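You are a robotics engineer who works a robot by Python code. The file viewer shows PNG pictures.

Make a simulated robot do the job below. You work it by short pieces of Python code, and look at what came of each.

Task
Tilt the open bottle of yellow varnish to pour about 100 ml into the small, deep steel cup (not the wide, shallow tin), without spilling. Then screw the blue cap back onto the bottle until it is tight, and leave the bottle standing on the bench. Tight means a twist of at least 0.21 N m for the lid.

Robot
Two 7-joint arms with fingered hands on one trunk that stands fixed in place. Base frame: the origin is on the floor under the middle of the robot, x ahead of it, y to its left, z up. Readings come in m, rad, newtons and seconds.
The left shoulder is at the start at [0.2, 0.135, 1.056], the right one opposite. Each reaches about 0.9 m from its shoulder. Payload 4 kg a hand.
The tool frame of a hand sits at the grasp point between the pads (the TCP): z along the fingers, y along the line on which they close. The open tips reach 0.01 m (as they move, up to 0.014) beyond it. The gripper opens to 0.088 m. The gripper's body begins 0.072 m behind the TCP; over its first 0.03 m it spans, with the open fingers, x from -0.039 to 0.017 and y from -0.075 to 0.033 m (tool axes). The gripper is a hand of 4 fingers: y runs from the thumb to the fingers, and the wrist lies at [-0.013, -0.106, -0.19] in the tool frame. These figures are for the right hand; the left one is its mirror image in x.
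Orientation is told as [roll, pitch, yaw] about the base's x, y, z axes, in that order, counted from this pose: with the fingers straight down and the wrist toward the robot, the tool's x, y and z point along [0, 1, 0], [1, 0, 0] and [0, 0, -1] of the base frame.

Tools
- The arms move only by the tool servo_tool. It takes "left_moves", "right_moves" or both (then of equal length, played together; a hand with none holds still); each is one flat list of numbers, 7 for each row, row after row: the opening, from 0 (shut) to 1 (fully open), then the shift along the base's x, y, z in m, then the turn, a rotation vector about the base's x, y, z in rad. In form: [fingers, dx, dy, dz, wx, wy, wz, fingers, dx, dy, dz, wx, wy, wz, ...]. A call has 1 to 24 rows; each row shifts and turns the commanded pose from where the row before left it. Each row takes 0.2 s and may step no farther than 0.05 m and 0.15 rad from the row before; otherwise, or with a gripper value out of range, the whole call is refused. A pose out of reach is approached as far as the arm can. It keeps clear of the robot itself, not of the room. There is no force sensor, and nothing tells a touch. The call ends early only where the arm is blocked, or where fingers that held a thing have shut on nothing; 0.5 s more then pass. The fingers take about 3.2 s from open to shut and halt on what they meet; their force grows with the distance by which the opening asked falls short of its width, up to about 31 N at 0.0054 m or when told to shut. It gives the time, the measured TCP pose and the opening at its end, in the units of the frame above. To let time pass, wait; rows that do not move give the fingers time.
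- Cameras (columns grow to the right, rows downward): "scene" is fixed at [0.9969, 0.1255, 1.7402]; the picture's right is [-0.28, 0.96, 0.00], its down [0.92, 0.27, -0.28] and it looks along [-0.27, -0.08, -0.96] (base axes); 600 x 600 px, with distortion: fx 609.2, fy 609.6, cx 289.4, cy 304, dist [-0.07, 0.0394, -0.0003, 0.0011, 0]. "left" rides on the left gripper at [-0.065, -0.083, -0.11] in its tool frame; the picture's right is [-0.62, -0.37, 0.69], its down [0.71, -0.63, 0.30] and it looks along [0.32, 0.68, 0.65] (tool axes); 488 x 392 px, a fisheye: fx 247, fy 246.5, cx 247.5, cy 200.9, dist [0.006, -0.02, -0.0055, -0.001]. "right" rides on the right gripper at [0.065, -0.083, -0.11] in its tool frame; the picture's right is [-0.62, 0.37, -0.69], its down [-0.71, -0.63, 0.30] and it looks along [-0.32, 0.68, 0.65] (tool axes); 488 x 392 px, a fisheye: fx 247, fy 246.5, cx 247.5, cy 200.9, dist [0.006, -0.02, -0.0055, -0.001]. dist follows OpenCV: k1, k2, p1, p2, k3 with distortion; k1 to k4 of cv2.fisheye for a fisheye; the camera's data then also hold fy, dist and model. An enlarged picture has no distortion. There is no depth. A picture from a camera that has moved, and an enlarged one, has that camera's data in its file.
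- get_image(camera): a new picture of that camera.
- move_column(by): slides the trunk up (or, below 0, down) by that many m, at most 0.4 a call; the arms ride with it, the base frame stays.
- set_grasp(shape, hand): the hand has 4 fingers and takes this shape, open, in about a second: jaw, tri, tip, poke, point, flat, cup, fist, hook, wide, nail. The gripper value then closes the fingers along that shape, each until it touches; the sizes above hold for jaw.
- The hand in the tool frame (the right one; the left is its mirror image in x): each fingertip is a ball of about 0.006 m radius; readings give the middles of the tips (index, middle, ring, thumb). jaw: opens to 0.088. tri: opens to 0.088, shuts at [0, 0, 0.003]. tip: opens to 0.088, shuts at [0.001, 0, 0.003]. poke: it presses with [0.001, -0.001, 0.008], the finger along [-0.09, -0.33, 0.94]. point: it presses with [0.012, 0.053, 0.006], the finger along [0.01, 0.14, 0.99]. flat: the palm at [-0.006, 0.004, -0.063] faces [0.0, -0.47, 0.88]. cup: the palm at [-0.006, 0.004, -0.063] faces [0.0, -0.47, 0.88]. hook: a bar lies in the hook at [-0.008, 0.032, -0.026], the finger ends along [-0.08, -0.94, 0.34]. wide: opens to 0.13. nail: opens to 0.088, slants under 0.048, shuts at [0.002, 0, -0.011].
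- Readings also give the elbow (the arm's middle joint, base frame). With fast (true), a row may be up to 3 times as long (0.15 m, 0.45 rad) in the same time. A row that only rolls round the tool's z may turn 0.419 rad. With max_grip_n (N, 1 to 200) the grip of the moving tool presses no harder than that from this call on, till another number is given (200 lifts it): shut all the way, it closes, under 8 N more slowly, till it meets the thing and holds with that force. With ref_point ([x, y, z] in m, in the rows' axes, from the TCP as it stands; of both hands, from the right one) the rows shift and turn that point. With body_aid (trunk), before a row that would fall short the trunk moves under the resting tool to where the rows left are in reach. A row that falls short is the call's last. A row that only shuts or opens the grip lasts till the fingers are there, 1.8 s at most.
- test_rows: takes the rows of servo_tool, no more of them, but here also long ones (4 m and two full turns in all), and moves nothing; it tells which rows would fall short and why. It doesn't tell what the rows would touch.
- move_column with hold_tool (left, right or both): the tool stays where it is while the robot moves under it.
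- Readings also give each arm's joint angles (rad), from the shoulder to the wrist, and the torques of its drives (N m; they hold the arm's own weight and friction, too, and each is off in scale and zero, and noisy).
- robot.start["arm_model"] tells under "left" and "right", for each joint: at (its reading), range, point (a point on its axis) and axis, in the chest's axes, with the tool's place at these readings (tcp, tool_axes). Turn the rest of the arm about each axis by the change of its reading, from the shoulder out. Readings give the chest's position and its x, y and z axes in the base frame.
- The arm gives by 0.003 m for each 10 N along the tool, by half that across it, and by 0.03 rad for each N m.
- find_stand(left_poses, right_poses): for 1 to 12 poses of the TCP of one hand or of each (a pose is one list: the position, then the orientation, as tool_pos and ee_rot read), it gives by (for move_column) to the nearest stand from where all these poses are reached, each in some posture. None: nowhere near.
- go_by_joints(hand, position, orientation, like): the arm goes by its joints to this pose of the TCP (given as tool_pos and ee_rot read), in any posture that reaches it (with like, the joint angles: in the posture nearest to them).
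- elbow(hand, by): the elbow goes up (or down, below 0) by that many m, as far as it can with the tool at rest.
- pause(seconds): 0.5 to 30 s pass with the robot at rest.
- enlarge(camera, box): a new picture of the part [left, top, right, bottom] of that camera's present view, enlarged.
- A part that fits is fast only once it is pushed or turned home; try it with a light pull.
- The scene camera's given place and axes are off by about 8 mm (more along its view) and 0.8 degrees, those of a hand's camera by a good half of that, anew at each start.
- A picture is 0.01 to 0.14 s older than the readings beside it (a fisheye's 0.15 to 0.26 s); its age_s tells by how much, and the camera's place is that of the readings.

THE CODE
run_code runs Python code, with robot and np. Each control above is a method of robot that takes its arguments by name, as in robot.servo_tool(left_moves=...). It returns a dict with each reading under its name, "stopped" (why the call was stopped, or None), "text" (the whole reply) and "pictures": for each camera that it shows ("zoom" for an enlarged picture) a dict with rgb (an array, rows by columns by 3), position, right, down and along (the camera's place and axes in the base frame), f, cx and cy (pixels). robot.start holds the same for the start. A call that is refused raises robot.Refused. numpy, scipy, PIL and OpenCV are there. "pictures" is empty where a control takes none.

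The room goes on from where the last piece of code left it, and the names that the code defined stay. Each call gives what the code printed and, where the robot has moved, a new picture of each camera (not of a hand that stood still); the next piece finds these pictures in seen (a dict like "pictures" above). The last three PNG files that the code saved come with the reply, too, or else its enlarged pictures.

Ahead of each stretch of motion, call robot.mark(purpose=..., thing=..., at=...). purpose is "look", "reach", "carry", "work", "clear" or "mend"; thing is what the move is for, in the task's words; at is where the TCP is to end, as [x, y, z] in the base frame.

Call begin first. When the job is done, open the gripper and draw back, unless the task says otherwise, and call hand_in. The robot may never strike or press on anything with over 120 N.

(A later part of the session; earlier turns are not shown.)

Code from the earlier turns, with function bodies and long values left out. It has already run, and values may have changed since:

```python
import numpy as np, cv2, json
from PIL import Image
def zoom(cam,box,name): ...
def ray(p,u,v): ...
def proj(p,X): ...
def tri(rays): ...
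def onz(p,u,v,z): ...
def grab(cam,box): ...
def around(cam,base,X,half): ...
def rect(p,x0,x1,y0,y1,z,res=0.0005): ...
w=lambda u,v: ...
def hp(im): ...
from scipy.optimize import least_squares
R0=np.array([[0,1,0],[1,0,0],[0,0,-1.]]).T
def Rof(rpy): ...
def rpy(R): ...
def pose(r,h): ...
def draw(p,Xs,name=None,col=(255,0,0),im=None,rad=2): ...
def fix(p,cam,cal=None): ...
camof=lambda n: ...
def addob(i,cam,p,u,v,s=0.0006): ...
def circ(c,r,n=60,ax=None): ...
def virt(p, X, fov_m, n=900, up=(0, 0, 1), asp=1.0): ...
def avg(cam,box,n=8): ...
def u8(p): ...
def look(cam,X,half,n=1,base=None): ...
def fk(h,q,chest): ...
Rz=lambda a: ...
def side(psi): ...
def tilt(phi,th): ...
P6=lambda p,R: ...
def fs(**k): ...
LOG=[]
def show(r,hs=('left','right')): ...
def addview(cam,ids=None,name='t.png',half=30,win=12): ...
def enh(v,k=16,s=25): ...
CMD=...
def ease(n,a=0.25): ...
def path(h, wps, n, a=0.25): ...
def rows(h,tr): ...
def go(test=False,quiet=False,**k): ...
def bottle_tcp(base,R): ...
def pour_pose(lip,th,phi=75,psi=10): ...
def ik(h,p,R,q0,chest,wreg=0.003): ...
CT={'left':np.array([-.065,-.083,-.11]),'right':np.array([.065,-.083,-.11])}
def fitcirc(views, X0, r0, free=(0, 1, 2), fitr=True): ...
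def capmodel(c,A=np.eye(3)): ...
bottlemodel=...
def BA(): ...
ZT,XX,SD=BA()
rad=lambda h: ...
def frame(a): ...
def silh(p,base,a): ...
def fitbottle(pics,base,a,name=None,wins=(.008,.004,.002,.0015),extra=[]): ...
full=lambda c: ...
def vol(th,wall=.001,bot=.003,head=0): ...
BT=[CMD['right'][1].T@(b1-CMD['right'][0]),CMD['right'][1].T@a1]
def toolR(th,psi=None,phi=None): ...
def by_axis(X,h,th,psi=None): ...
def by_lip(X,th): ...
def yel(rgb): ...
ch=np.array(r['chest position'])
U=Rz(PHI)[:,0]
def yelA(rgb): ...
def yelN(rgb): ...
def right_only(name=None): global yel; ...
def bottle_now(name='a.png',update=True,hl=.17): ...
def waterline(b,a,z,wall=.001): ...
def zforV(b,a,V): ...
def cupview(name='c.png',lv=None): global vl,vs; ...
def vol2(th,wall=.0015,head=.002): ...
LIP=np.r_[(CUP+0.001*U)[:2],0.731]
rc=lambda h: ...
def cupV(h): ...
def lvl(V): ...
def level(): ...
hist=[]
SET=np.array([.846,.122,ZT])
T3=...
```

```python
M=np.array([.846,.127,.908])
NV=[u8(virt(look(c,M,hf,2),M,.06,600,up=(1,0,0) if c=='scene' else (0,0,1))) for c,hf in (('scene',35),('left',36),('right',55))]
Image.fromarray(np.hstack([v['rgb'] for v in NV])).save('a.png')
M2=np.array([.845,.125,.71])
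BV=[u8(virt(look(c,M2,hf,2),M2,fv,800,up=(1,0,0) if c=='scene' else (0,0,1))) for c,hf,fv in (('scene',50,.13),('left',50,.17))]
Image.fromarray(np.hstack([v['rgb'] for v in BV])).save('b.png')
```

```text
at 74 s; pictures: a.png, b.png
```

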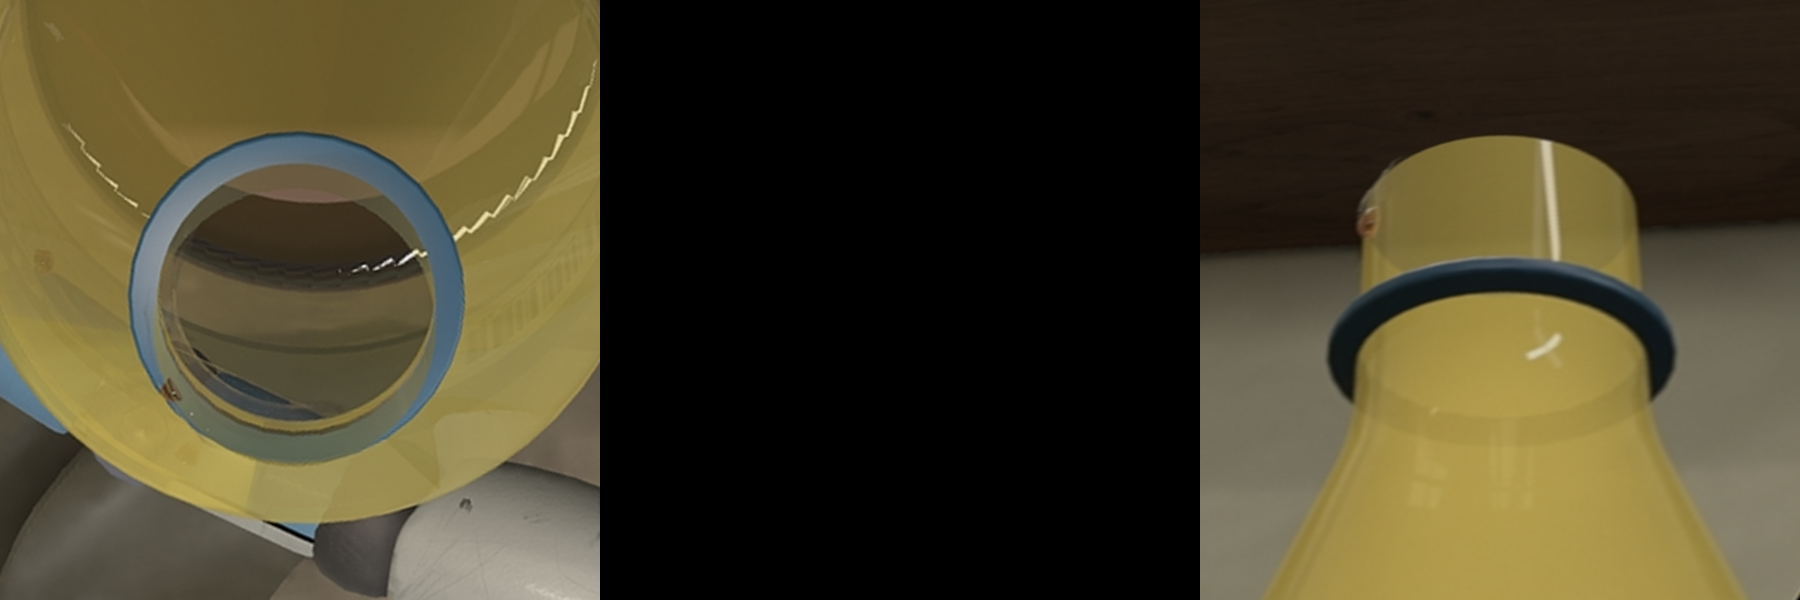

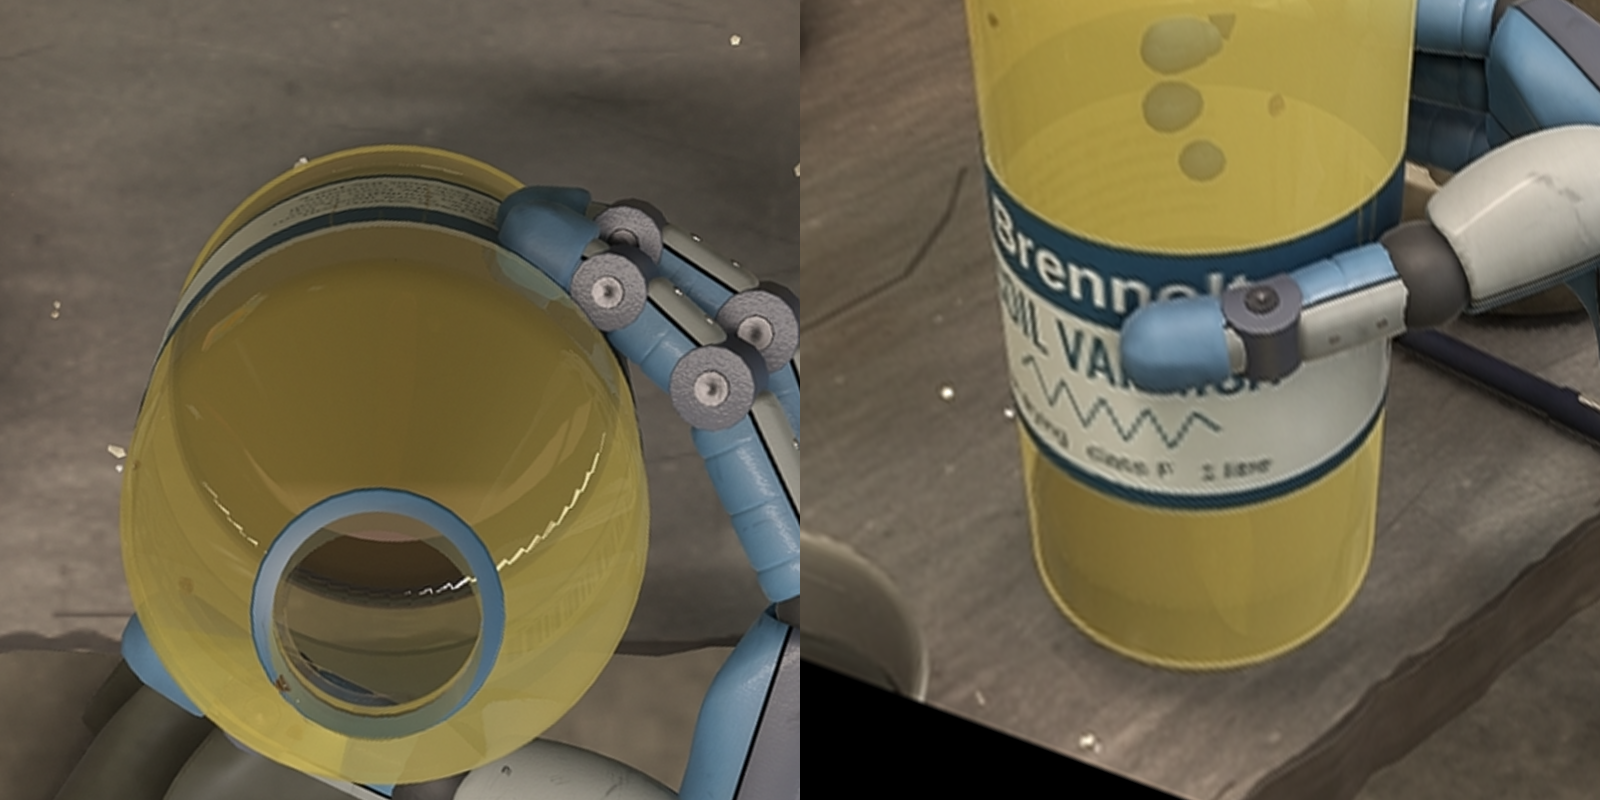

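```python
ring,e=tri([ray(NV[0],297,298),ray(NV[2],302,346)]);print(ring,e)
bc=fitcirc([(BV[0],[(380,145),(262,184),(204,256),(498,173)],0),(BV[1],[(420,670),(241,568),(568,572),(320,646),(510,646)],0)],[.845,.125,.665],.038);print(bc)
ax=(ring-bc[0]);print(np.linalg.norm(ax));ax/=np.linalg.norm(ax);print(ax)
sh=fitcirc([(BV[0],[(120,520),(650,520),(385,785),(198,710),(572,710)],0)],[.845,.125,.663+.162],.038,free=(0,1));print(sh)
print(fitcirc([(BV[0],[(380,145),(262,184),(204,256),(498,173)],0)],[.845,.125,.666],.038,free=(0,1),fitr=False))
```

```text
[0.8452 0.127  0.9022] [0.00031624903802792315, 0.00031624903802794446]
(array([0.8432, 0.1251, 0.6694]), np.float64(0.03874451820430421), np.float64(0.0012664343752952986))
0.2327350797485806
[0.0085 0.0083 0.9999]
(array([0.8438, 0.1268, 0.825 ]), np.float64(0.03839306769017758), np.float64(8.213310704387189e-05))
(array([0.8438, 0.1261, 0.666 ]), np.float64(0.038), np.float64(0.0005700345338689669))
at 74 s; pictures: none, as the robot has not moved
```

```python
t,R,_=CMD['right'];a=np.array([.005,.005,1]);a/=np.linalg.norm(a);b=np.array([.8438,.1257,.6641]);BT[:]=[R.T@(b-t),R.T@a]
SET=np.array([.844,.1257,ZT])
r=go(right=path('right',[by_axis(SET+[0,0,-.0003],0,0,45)],5,a=.4))
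right_only()
M=np.array([.844,.1257,.893])
NV=[u8(virt(look(c,M,hf,2),M,.06,600,up=(1,0,0) if c=='scene' else (0,0,1))) for c,hf in (('scene',35),('right',55))]
M2=np.array([.845,.125,.70])
BV=[u8(virt(look(c,M2,hf,2),M2,fv,800,up=(1,0,0) if c=='scene' else (0,0,1))) for c,hf,fv in (('scene',50,.13),('left',50,.17))]
Image.fromarray(np.hstack([draw(v,bottlemodel(SET),rad=1) for v in NV])).save('a.png')
Image.fromarray(np.hstack([draw(v,bottlemodel(SET),rad=1) for v in BV])).save('b.png')
```

```text
right err mm [ 0.2 -0.2  1. ] mrad [ 0.9  3.9 -4.2]
t 75.7 stopped None chest [0.2018, 0.0004, 0.889]
right pos [0.857, 0.1205, 0.7511] rot [1.462, -0.079, -0.785] open 0.0679 
  tips [[0.0062, 0.0299, 0.0042], [-0.0098, 0.0293, 0.0049], [-0.023, 0.0297, 0.0009], [0.0055, -0.0522, -0.0001]] 
  q [-0.143, 1.105, 0.372, 1.696, 0.199, -1.23, 1.045] tau [-0.27, -18.13, 3.04, -3.8, -0.42, -0.73, -0.03] elbow [0.5333, -0.0718, 1.0201]
n [83] med mm 0.10511000039125167 base [0.8421 0.1266 0.6528] axis [ 0.0081 -0.0022  0.9999] tilt 0.64 mouth [0.8442 0.1261 0.9063]
right only [array([-0.0958, -0.0226,  0.0041]), array([ 0.9907,  0.0895, -0.102 ])]
at 76 s; pictures: scene, right, a.png, b.png
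```

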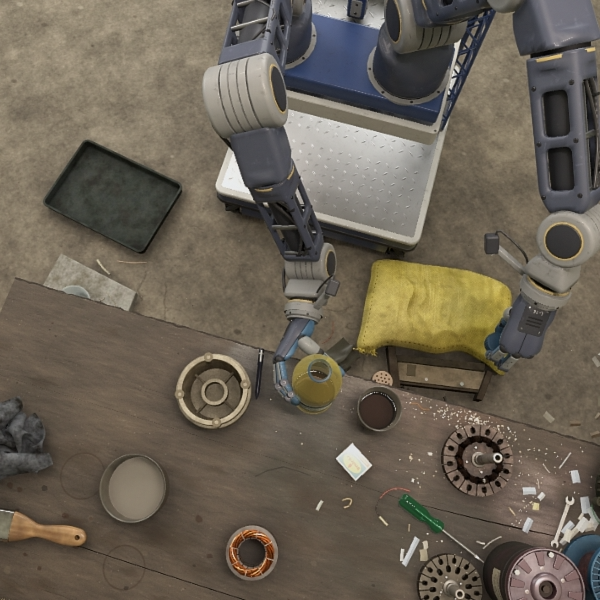

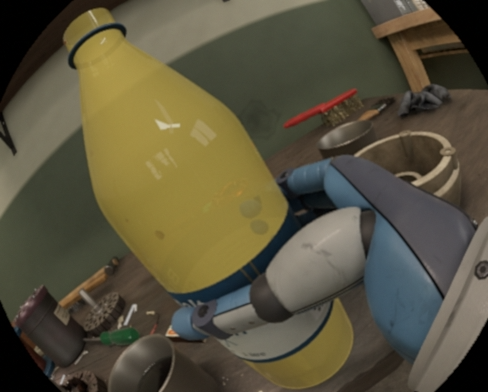

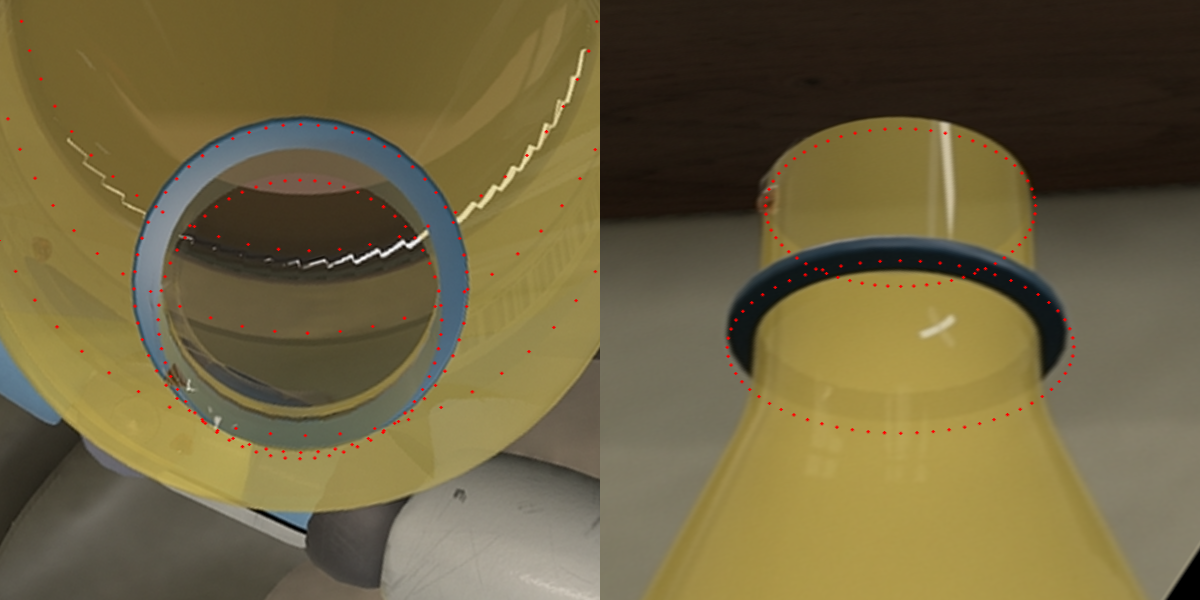

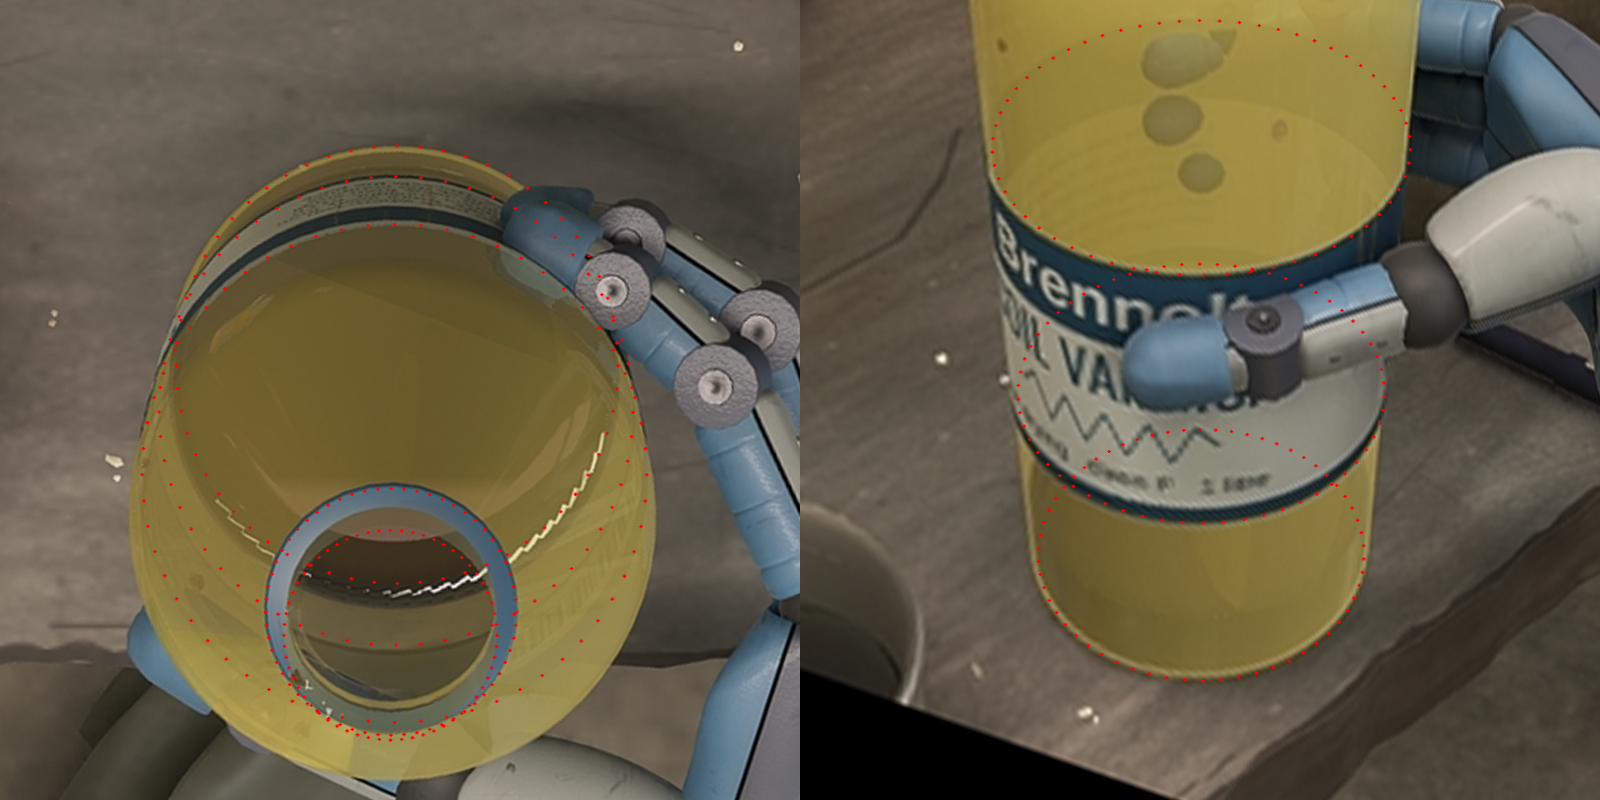

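```python
MO=np.array([.8447,.1258,.904])
T4=path('left',[([.775,.27,.925],Rz(30)@R0,0),([.83,.15,.942],Rz(70)@R0,0),(MO+[0,0,.022],Rz(80)@R0,0)],18,a=.3)
ext=[(MO+[0,0,-.001],Rz(y)@R0,0) for y in (80,40,0,-40,-75)]
go(test=True,left=T4+ext)
q=np.array(LOG[-1]['left_joint angles'])
for p,R,_ in [T4[8],T4[-1]]+ext:
    q,e=ik('left',p,R,q,ch);P=fk('left',q,ch)[2];print(q.round(2),round(e,4),P[3].round(3),P[5].round(3))
print(fk('right',r['right_joint angles'],ch)[2])
```

```text
left max step 0.026583247186348438 0.6981317007977318
every row is in reach
left fingertips at the last pose, as now bent (base frame): [[0.841, 0.106, 0.899], [0.856, 0.11, 0.899], [0.863, 0.135, 0.958], [0.839, 0.146, 0.901]]
[ 0.12  0.45  0.04  1.49 -0.57  0.74  0.94] 0.0001 [0.389 0.156 1.2  ] [0.7   0.18  1.122]
[-0.16  0.88  0.06  0.73 -0.69  1.55  1.61] 0.0001 [0.499 0.085 1.091] [0.814 0.024 1.116]
[-0.16  0.88  0.06  0.81 -0.69  1.5   1.66] 0.0 [0.498 0.086 1.092] [0.814 0.024 1.093]
[-0.08  0.64  0.06  1.26 -0.66  0.89  1.16] 0.0 [0.444 0.112 1.159] [0.756 0.067 1.093]
[ 0.07  0.57  0.1   1.37 -0.09  0.56  0.06] 0.0001 [0.427 0.147 1.173] [0.739 0.138 1.093]
[ 0.19  0.69  0.12  1.16  0.49  0.88 -1.05] 0.0 [0.455 0.178 1.145] [0.772 0.203 1.093]
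[ 0.2   0.95  0.13  0.67  0.53  1.45 -1.48] 0.0001 [0.511 0.191 1.07 ] [0.829 0.231 1.093]
[[ 0.2014 -0.1354  0.7405]
 [ 0.2012 -0.1354  0.8905]
 [ 0.2968 -0.1216  0.9392]
 [ 0.5331 -0.074   1.022 ]
 [ 0.5929 -0.0265  0.9445]
 [ 0.6473  0.0605  0.7529]
 [ 0.7167  0.0697  0.7501]]
at 76 s; pictures: scene
```

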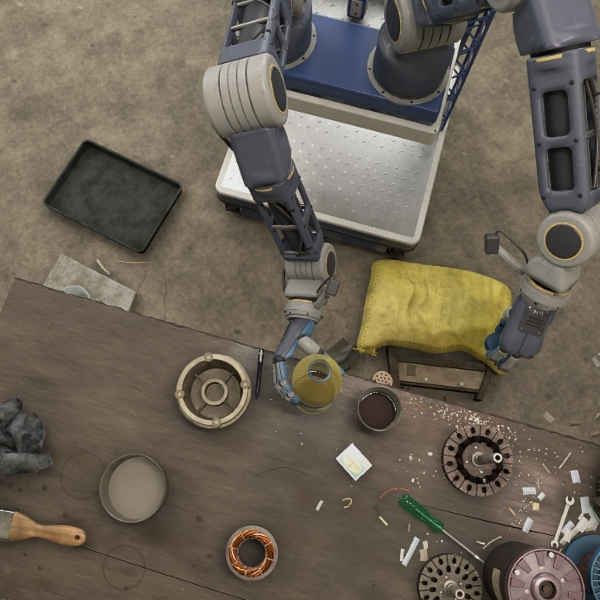

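```python
robot.mark(purpose='carry',thing='blue cap',at=[float(a) for a in MO])
r=go(left=T4);show(r,('right',))
def neckviews(z=.008,fov=.07,n=2):
    X=MO+[0,0,z];return [u8(virt(look(c,X,hf,n),X,fov,700,up=(1,0,0) if c=='scene' else (0,0,1))) for c,hf in (('left',70),('right',55),('scene',40))]
NV=neckviews();t,R=pose(r,'left')
Image.fromarray(np.hstack([v['rgb'] for v in NV[:2]])).save('a.png')
Image.fromarray(np.hstack([draw(v,capmodel(t+[0,0,.0035]),im=draw(v,bottlemodel(MO-[0,0,.2535])[-120:],rad=1),col=(0,255,0),rad=1) for v in NV])).save('b.png')
```

```text
left err mm [0.6 0.2 0.6] mrad [ 2.3  1.6 -0.3]
t 80.0 stopped None chest [0.2013, -0.0009, 0.8912]
left pos [0.8453, 0.126, 0.9266] rot [0.002, -0.002, 1.396] open 0.0242 
  tips [[-0.0063, 0.0173, 0.0037], [0.0086, 0.0189, 0.004], [0.0205, -0.0042, -0.0552], [-0.0012, -0.0208, 0.0024]] 
  q [-0.463, 0.991, -0.902, 0.726, 0.091, 1.466, 1.325] tau [-0.09, -25.27, -3.19, -6.76, -0.44, -0.26, 0.13] elbow [0.4972, 0.0226, 1.0687]
t 80.0 stopped None chest [0.2013, -0.0009, 0.8912]
right pos [0.857, 0.1201, 0.751] rot [1.459, -0.08, -0.784] open 0.0679 
  tips [[0.0062, 0.0299, 0.0042], [-0.008, 0.0292, 0.0049], [-0.023, 0.0297, 0.0009], [0.0055, -0.0522, -0.0001]] 
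  q [-0.143, 1.107, 0.372, 1.696, 0.199, -1.23, 1.045] tau [-0.18, -17.26, 2.99, -3.52, -0.29, -0.56, -0.09] elbow [0.5325, -0.0738, 1.0232]
at 80 s; pictures: scene, left, a.png
```

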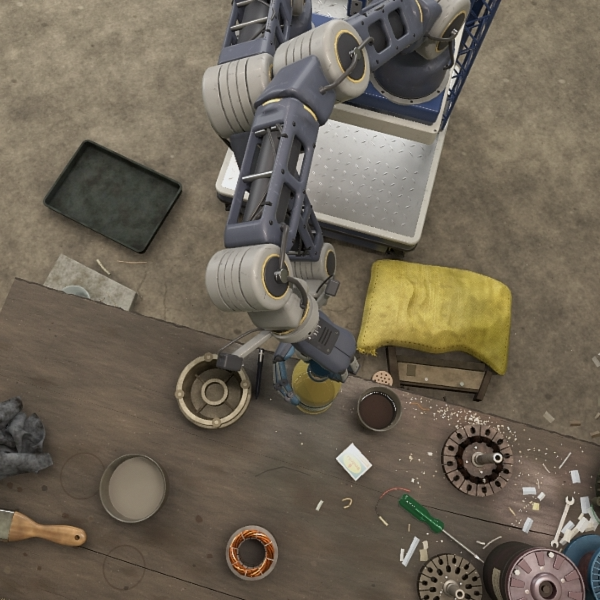

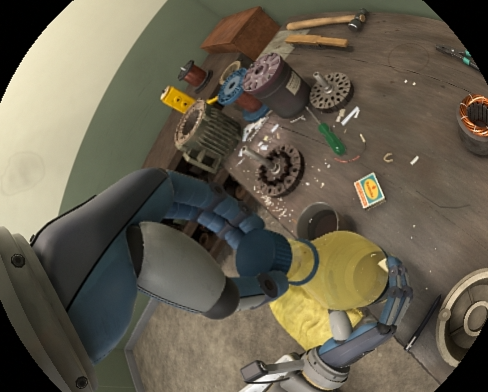

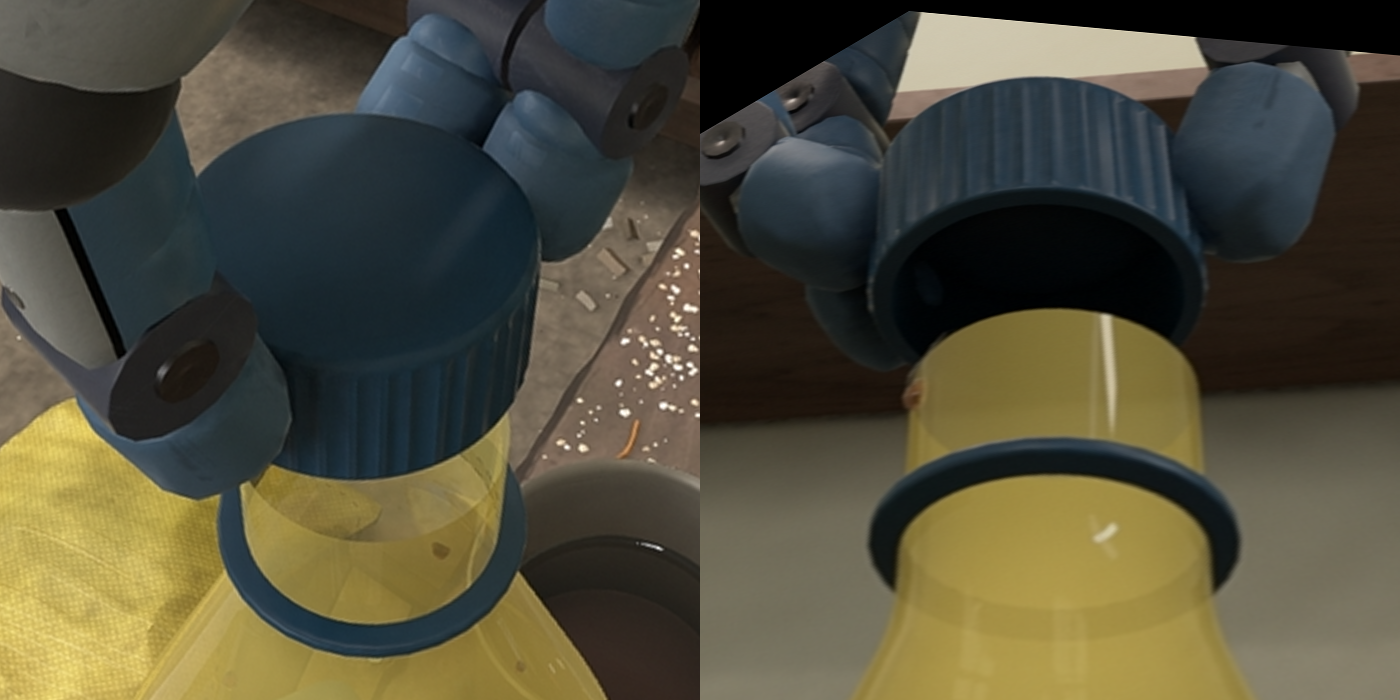

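```python
def cerr(p,uvs,c,a,rr):
    Q=proj(p,circ(c,rr,720,frame(a)));m=Q.mean(0);o=[]
    for q in uvs:
        k=np.linalg.norm(Q-q,axis=1).argmin();tg=Q[(k+1)%720]-Q[k-1];n=np.array([tg[1],-tg[0]]);n/=np.linalg.norm(n);n*=np.sign(n@(Q[k]-m));o.append(n@(q-Q[k]))
    return o
def fitax(data,c0,tiltfree=True):
    def f(x):
        a=np.array([x[3],x[4],1.]) if tiltfree else np.array([0,0,1.]);a/=np.linalg.norm(a)
        return np.r_[np.concatenate([cerr(p,np.array(l,float),c0+x[:3]+a*h*(1+x[6]),a,rr+x[5]) for p,l,h,rr in data]),x[3:5]*.01,x[5]*2000,x[6]*20]
    s=least_squares(f,np.zeros(7),x_scale=[.001]*3+[.02,.02,.001,.02],diff_step=None);print('c',c0+s.x[:3],'tilt',s.x[3:5],'dr',s.x[5].round(5),'dh',s.x[6].round(3),'res',np.abs(s.fun).max().round(1));return c0+s.x[:3],s.x[3:5]
cb,ct=fitax([(NV[0],[(365,113),(540,240),(202,172),(480,150),(365,367),(480,337),(280,126),(520,190)],.0145,.0164),(NV[0],[(365,480),(280,466),(470,445),(520,385)],0,.0166),
 (NV[1],[(170,285),(508,275),(340,188),(240,212),(440,207),(212,355),(480,342)],0,.0166),(NV[1],[(335,76),(240,97),(420,94),(195,135),(468,130)],.0145,.0164)],MO+[0,0,.01])
mo,mt=fitax([(NV[0],[(372,657),(218,525),(526,525),(270,622),(470,624)],-.0165,.0171),(NV[1],[(167,540),(542,540),(355,440),(355,638)],-.0165,.0171),(NV[0],[(372,541),(300,521),(450,520)],0,.014),(NV[1],[(357,308),(260,328),(450,330)],0,.014)],MO,False)
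print('cap-mouth',cb-mo)
A=frame(np.r_[ct,1]);Image.fromarray(np.hstack([draw(v,capmodel(cb+A[:,2]*.015,A),im=draw(v,bottlemodel(mo-[0,0,.2535])[-120:],rad=1),col=(0,255,0),rad=1) for v in NV[:2]])).save('b.png')
Image.fromarray(np.hstack([grab('scene',[180,10,390,220])['rgb'],cv2.resize(draw(NV[2],capmodel(cb+A[:,2]*.015,A),im=draw(NV[2],bottlemodel(mo-[0,0,.2535])[-120:],rad=1),col=(0,255,0),rad=1),(600,600))])).save('c.png')
```

```text
c [0.8438 0.1258 0.9161] tilt [-0.0105  0.0149] dr 0.00147 dh -0.115 res 27.9
c [0.8481 0.1247 0.9067] tilt [ 0. -0.] dr 0.00129 dh -0.014 res 22.6
cap-mouth [-0.0043  0.0011  0.0093]
at 80 s; pictures: b.png, c.png
```

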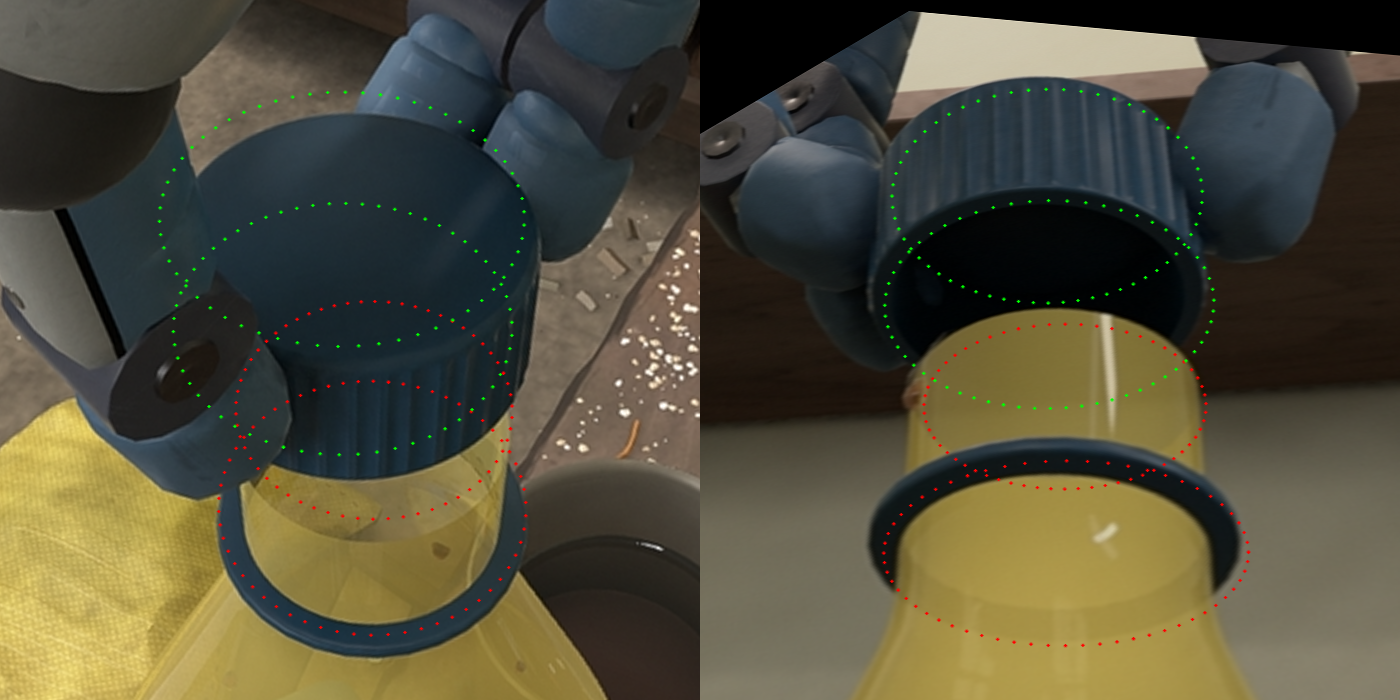

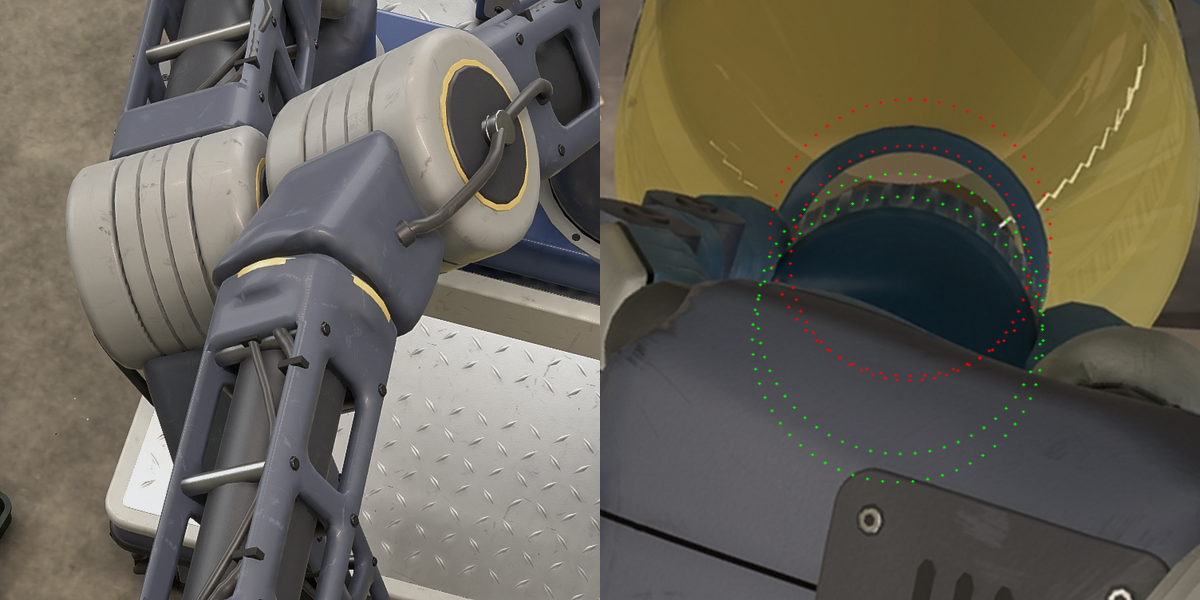

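```python
r=robot.elbow(hand='right',by=-0.06);show(r)
NV=neckviews()
Image.fromarray(np.hstack([v['rgb'] for v in NV[:2]])).save('a.png');Image.fromarray(NV[2]['rgb']).save('b.png')
```

```text
t 81.2 stopped None chest [0.2013, -0.0009, 0.8911]
left pos [0.8453, 0.1261, 0.9267] rot [0.002, -0.002, 1.396] open 0.0242 
  tips [[-0.0063, 0.0173, 0.0037], [0.0086, 0.0189, 0.004], [0.0205, -0.0042, -0.0552], [0.0001, -0.0215, 0.0024]] 
  q [-0.464, 0.991, -0.902, 0.726, 0.091, 1.466, 1.323] tau [-0.41, -25.62, -2.96, -6.49, -0.38, -0.26, 0.14] elbow [0.4972, 0.0226, 1.0687]
right pos [0.8567, 0.1201, 0.7508] rot [1.463, -0.082, -0.784] open 0.0679 
  tips [[0.0062, 0.0299, 0.0042], [-0.008, 0.0292, 0.0049], [-0.023, 0.0297, 0.0009], [0.0058, -0.0526, 0.0002]] 
  q [0.155, 1.299, 0.82, 1.696, 0.017, -1.276, 0.653] tau [-0.03, -16.84, 5.9, -2.16, -0.36, -0.42, -0.11] elbow [0.5525, -0.1616, 0.9625]
at 81 s; pictures: scene, a.png, b.png
```

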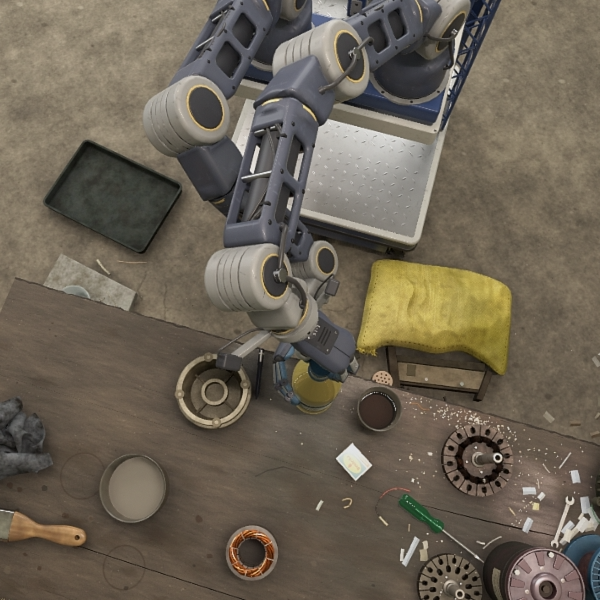

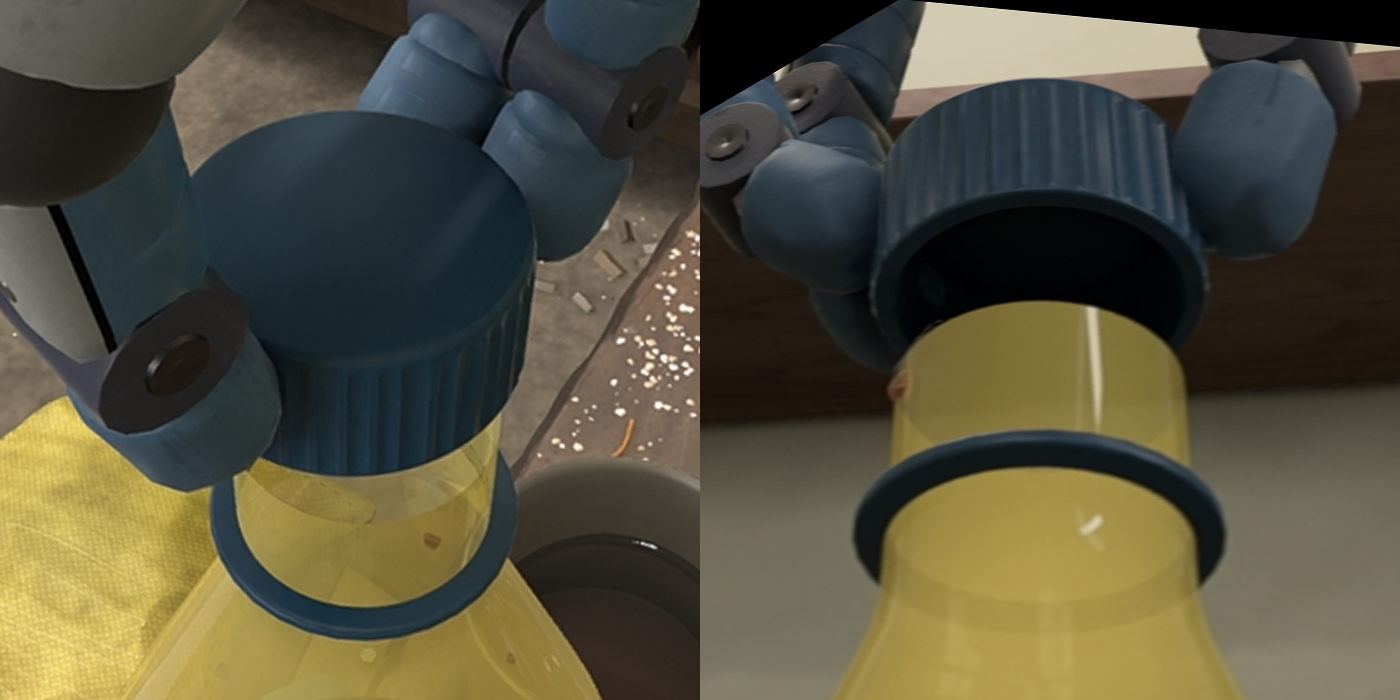

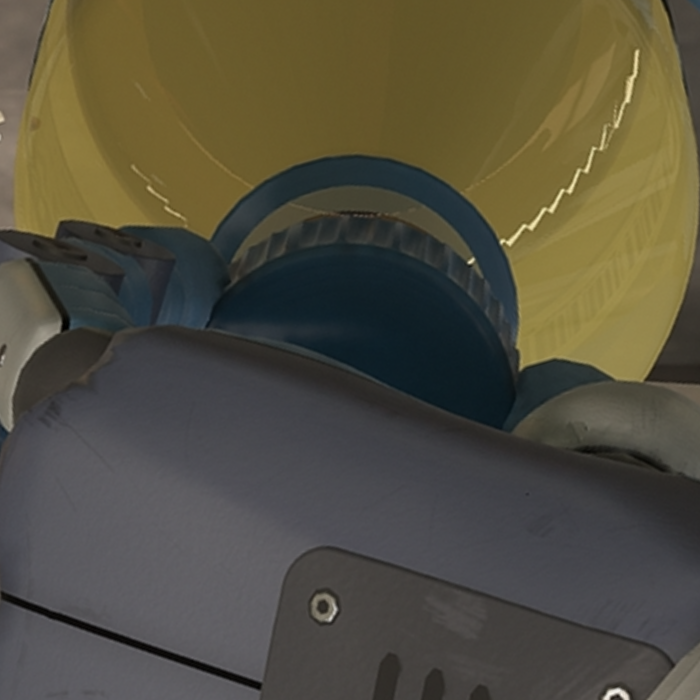

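```python
def cerr(p,uvs,c,a,rr):
    an=np.linspace(0,2*np.pi,360,endpoint=False);F=frame(a);f=lambda t:proj(p,c+rr*(np.cos(t)[:,None]*F[:,0]+np.sin(t)[:,None]*F[:,1]))
    Q=f(an);m=Q.mean(0);t=an[np.linalg.norm(Q[None]-uvs[:,None],axis=2).argmin(1)]
    for _ in range(2):
        q=f(t);tg=(f(t+1e-4)-q)/1e-4;t=t+np.clip(((uvs-q)*tg).sum(1)/(tg*tg).sum(1),-.02,.02)
    q=f(t);n=np.c_[tg[:,1],-tg[:,0]];n/=np.linalg.norm(n,axis=1)[:,None];n*=np.sign((n*(q-m)).sum(1))[:,None];return (n*(uvs-q)).sum(1)
def fitboth(NV,capd,neckd,gap=.008):
    def f(x):
        x=x/1000;m=MO+x[:3];c=m+[0,0,gap]+x[3:6];a=np.r_[x[6:8]*20,1];a/=np.linalg.norm(a);off=x[8:17].reshape(3,3)
        return np.concatenate([cerr(NV[k],np.array(l,float),c+off[k]+a*h*(1+x[18]*60),a,rr+x[17]) for k,l,h,rr in capd]+[cerr(NV[k],np.array(l,float),m+off[k]+[0,0,h],np.array([0,0,1.]),rr) for k,l,h,rr in neckd]+[x[8:17]*1000,x[17:]*4000])
    s=least_squares(f,np.zeros(19),diff_step=None,jac='3-point');x=s.x/1000;sd=2*np.sqrt(np.diag(np.linalg.inv(s.jac.T@s.jac)))
    m=MO+x[:3];d=np.array([0,0,gap])+x[3:6];tl=x[6:8]*20;off=x[8:17].reshape(3,3)
    print('mouth',m,'cap-mouth',d,'sd mm',sd[3:6].round(2),'tilt',tl,'offs',off.round(4).tolist(),'dr,dh',x[17],x[18]*60,'res',np.abs(s.fun).max().round(1))
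    A=frame(np.r_[tl,1]);Image.fromarray(np.hstack([cv2.resize(draw(v,capmodel(m+d+o+A[:,2]*.015,A),im=draw(v,bottlemodel(m+o-[0,0,.2535])[-120:],rad=1),col=(0,255,0),rad=1),(600,600)) for v,o in zip(NV,off)])).save('b.png')
    return m,d,tl,off
m,d,tl,off=fitboth(NV,[(0,[(358,109),(535,240),(194,172),(478,148),(275,123),(515,188),(360,362),(475,332)],.0145,.0164),(0,[(358,475),(275,462),(465,441),(515,382)],0,.0166),
(1,[(171,288),(510,275),(343,190),(243,214),(443,209),(480,345)],0,.0166),(1,[(338,78),(243,99),(423,96),(197,137),(470,131)],.0145,.0164),
(2,[(352,216),(260,247),(450,252),(510,330)],0,.0166),(2,[(352,246),(260,275),(450,285),(514,390),(212,318)],.0145,.0164)],
[(0,[(362,640),(209,512),(518,510),(260,607),(462,607)],-.0165,.0172),(0,[(362,524),(290,503),(440,503)],0,.014),(1,[(152,535),(527,535),(340,433),(340,631)],-.0165,.0172),(1,[(344,300),(247,320),(437,322)],0,.014),(2,[(352,155),(212,236),(518,315),(270,178),(450,190),(500,250)],-.0165,.0172)])
t,R=pose(r,'left');print('cap bottom rel TCP (left cam frame)',m+d+off[0]-(robot.get_image(camera='left')['pictures']['left']['position']-R@CT['left']))
```

```text
mouth [0.8447 0.1258 0.9051] cap-mouth [-0.0015 -0.0002  0.0102] sd mm [0.15 0.11 0.24] tilt [-0.0221  0.0351] offs [[0.0022, -0.0009, -0.0], [-0.0006, 0.001, 0.0012], [-0.0016, -0.0001, -0.0011]] dr,dh 0.00021865442240249727 0.02745614572627632 res 4.3
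cap bottom rel TCP (left cam frame) [-0.0004 -0.0033 -0.0127]
at 81 s; pictures: b.png
```

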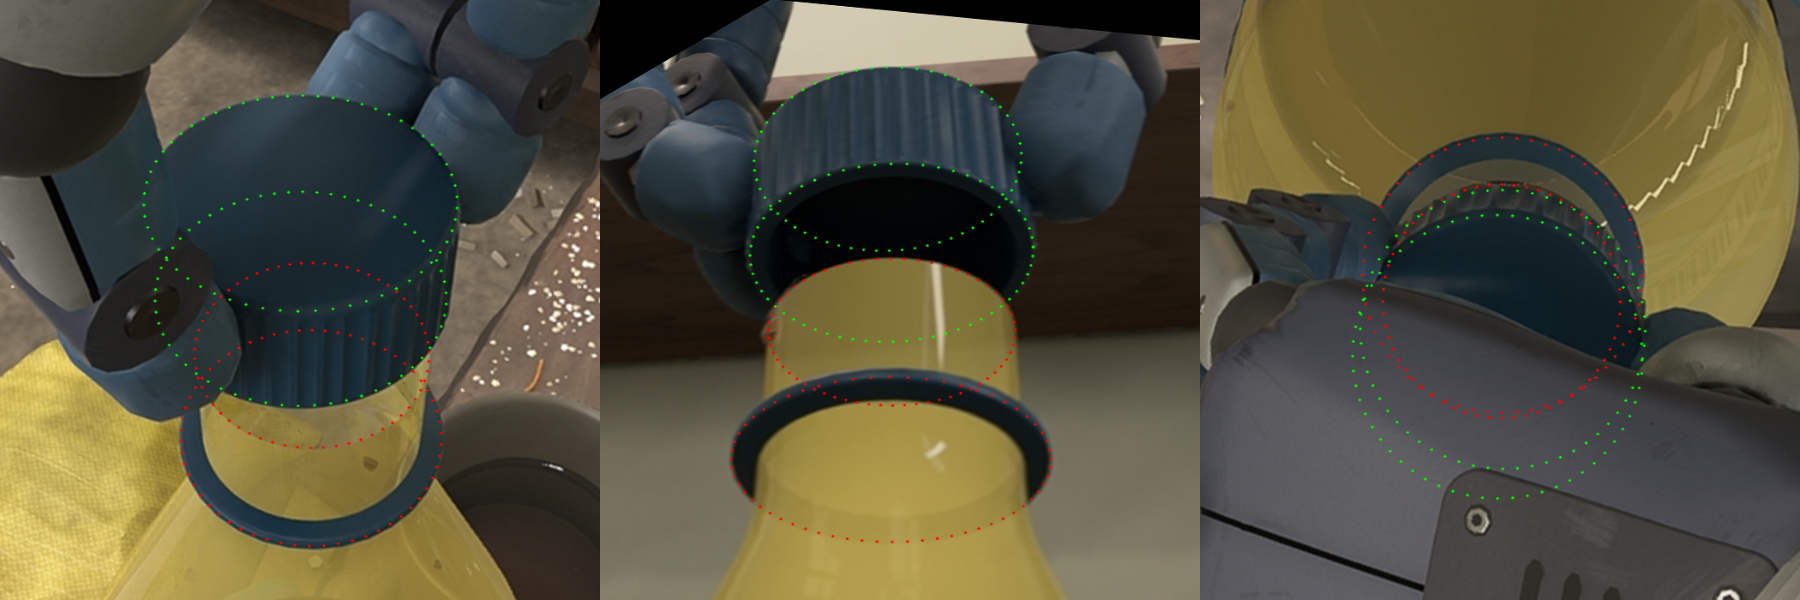

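```python
CB=np.array([.0003,-.0022,.0125]);t,R,_=CMD['left']
MC=t+R@CB-d   # mouth in commanded coordinates
Rl=frame(np.r_[tl*.85,1]).T@R;RL=Rz(-80)@Rl
def capat(z,yaw,g=0): R=Rz(yaw)@RL;return (MC+[0,0,z]-R@CB,R,g)
r=go(left=path('left',[capat(.002,80)],4,a=.4))
NV=neckviews(z=0)
Image.fromarray(np.hstack([v['rgb'] for v in NV[:2]])).save('a.png');Image.fromarray(NV[2]['rgb']).save('b.png')
```

```text
left err mm [ 0.2 -0.7  0.1] mrad [1.1 1.2 0.1]
t 82.2 stopped None chest [0.2013, -0.001, 0.8911]
left pos [0.8466, 0.1249, 0.918] rot [0.025, -0.027, 1.396] open 0.0242 
  tips [[-0.0063, 0.0173, 0.0037], [0.0086, 0.0189, 0.004], [0.0205, -0.0042, -0.0552], [0.0001, -0.0215, 0.0024]] 
  q [-0.463, 1.018, -0.906, 0.703, 0.077, 1.482, 1.325] tau [0.23, -25.59, -2.88, -7.08, -0.34, -0.12, 0.14] elbow [0.4985, 0.0176, 1.0642]
at 82 s; pictures: scene, left, a.png, b.png
```

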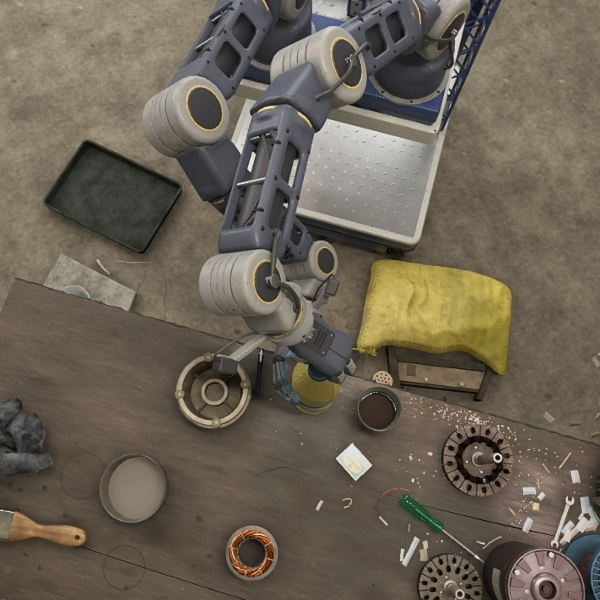

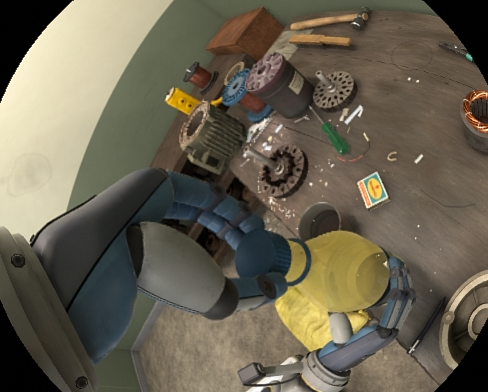

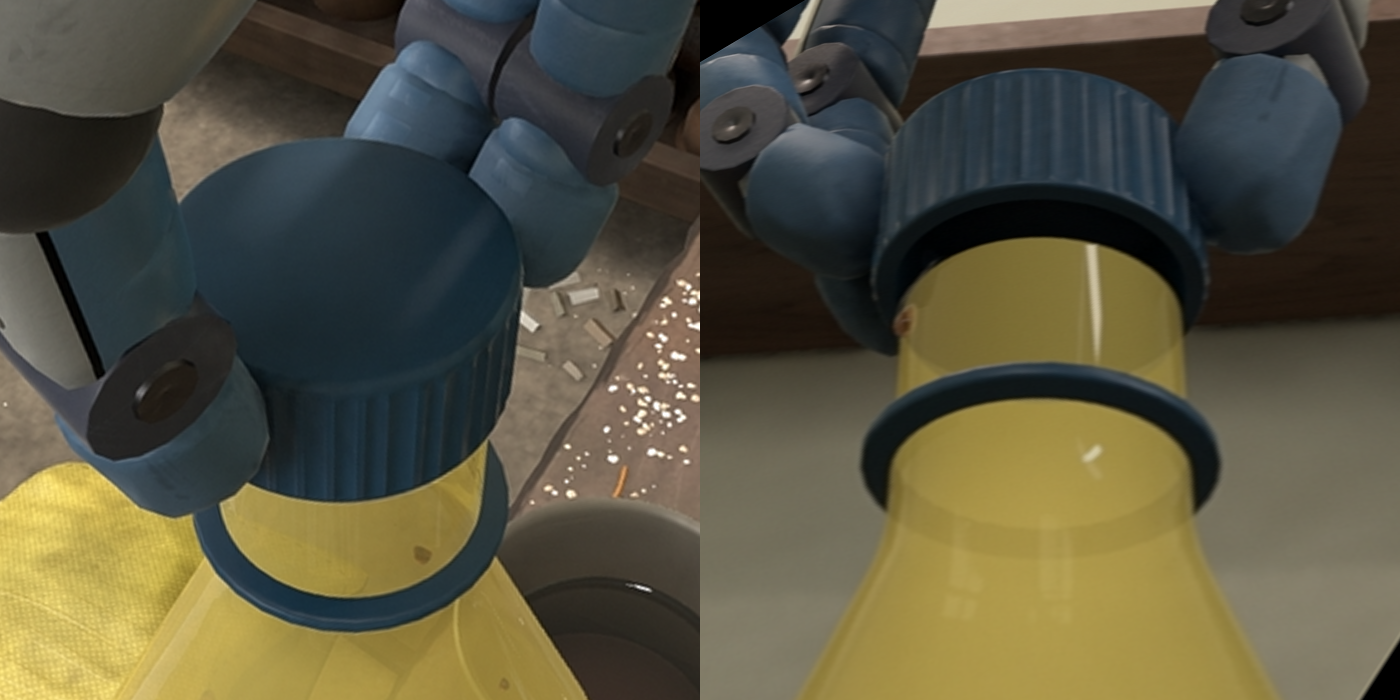

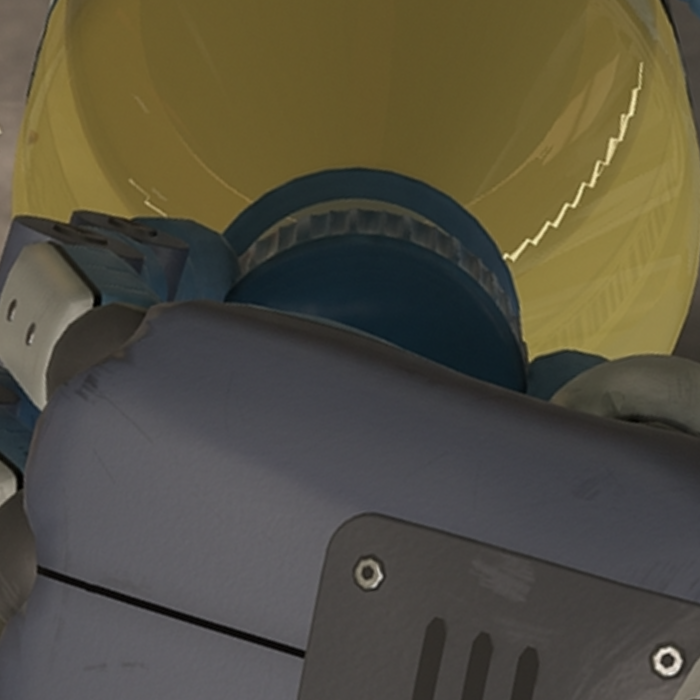

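```python
MC=MC+[.0005,0,0]
r=go(left=path('left',[capat(-.009,80)],5,a=.4));show(r,('right',))
NV=neckviews(z=-.005)
Image.fromarray(np.hstack([v['rgb'] for v in NV[:2]])).save('a.png')
```

```text
left err mm [-0.4 -1.8  0.2] mrad [ 1.1  1.2 -1.9]
t 83.5 stopped None chest [0.2013, -0.001, 0.8911]
left pos [0.8465, 0.1238, 0.9071] rot [0.025, -0.027, 1.394] open 0.0242 
  tips [[-0.0063, 0.0173, 0.0037], [0.0086, 0.0189, 0.004], [0.0205, -0.0042, -0.0552], [0.0001, -0.0215, 0.0024]] 
  q [-0.475, 1.021, -0.904, 0.744, 0.077, 1.449, 1.335] tau [-0.18, -25.26, -3.03, -6.99, -0.38, -0.06, 0.13] elbow [0.498, 0.0205, 1.0609]
t 83.5 stopped None chest [0.2013, -0.001, 0.8911]
right pos [0.8565, 0.1201, 0.7508] rot [1.465, -0.083, -0.782] open 0.0679 
  tips [[0.0062, 0.0299, 0.0042], [-0.008, 0.0292, 0.0049], [-0.023, 0.0297, 0.0009], [0.0058, -0.0526, 0.0002]] 
  q [0.157, 1.3, 0.82, 1.696, 0.016, -1.276, 0.654] tau [-0.54, -16.49, 5.85, -2.3, -0.47, -0.39, -0.1] elbow [0.5554, -0.1633, 0.9617]
at 84 s; pictures: scene, left, a.png
```

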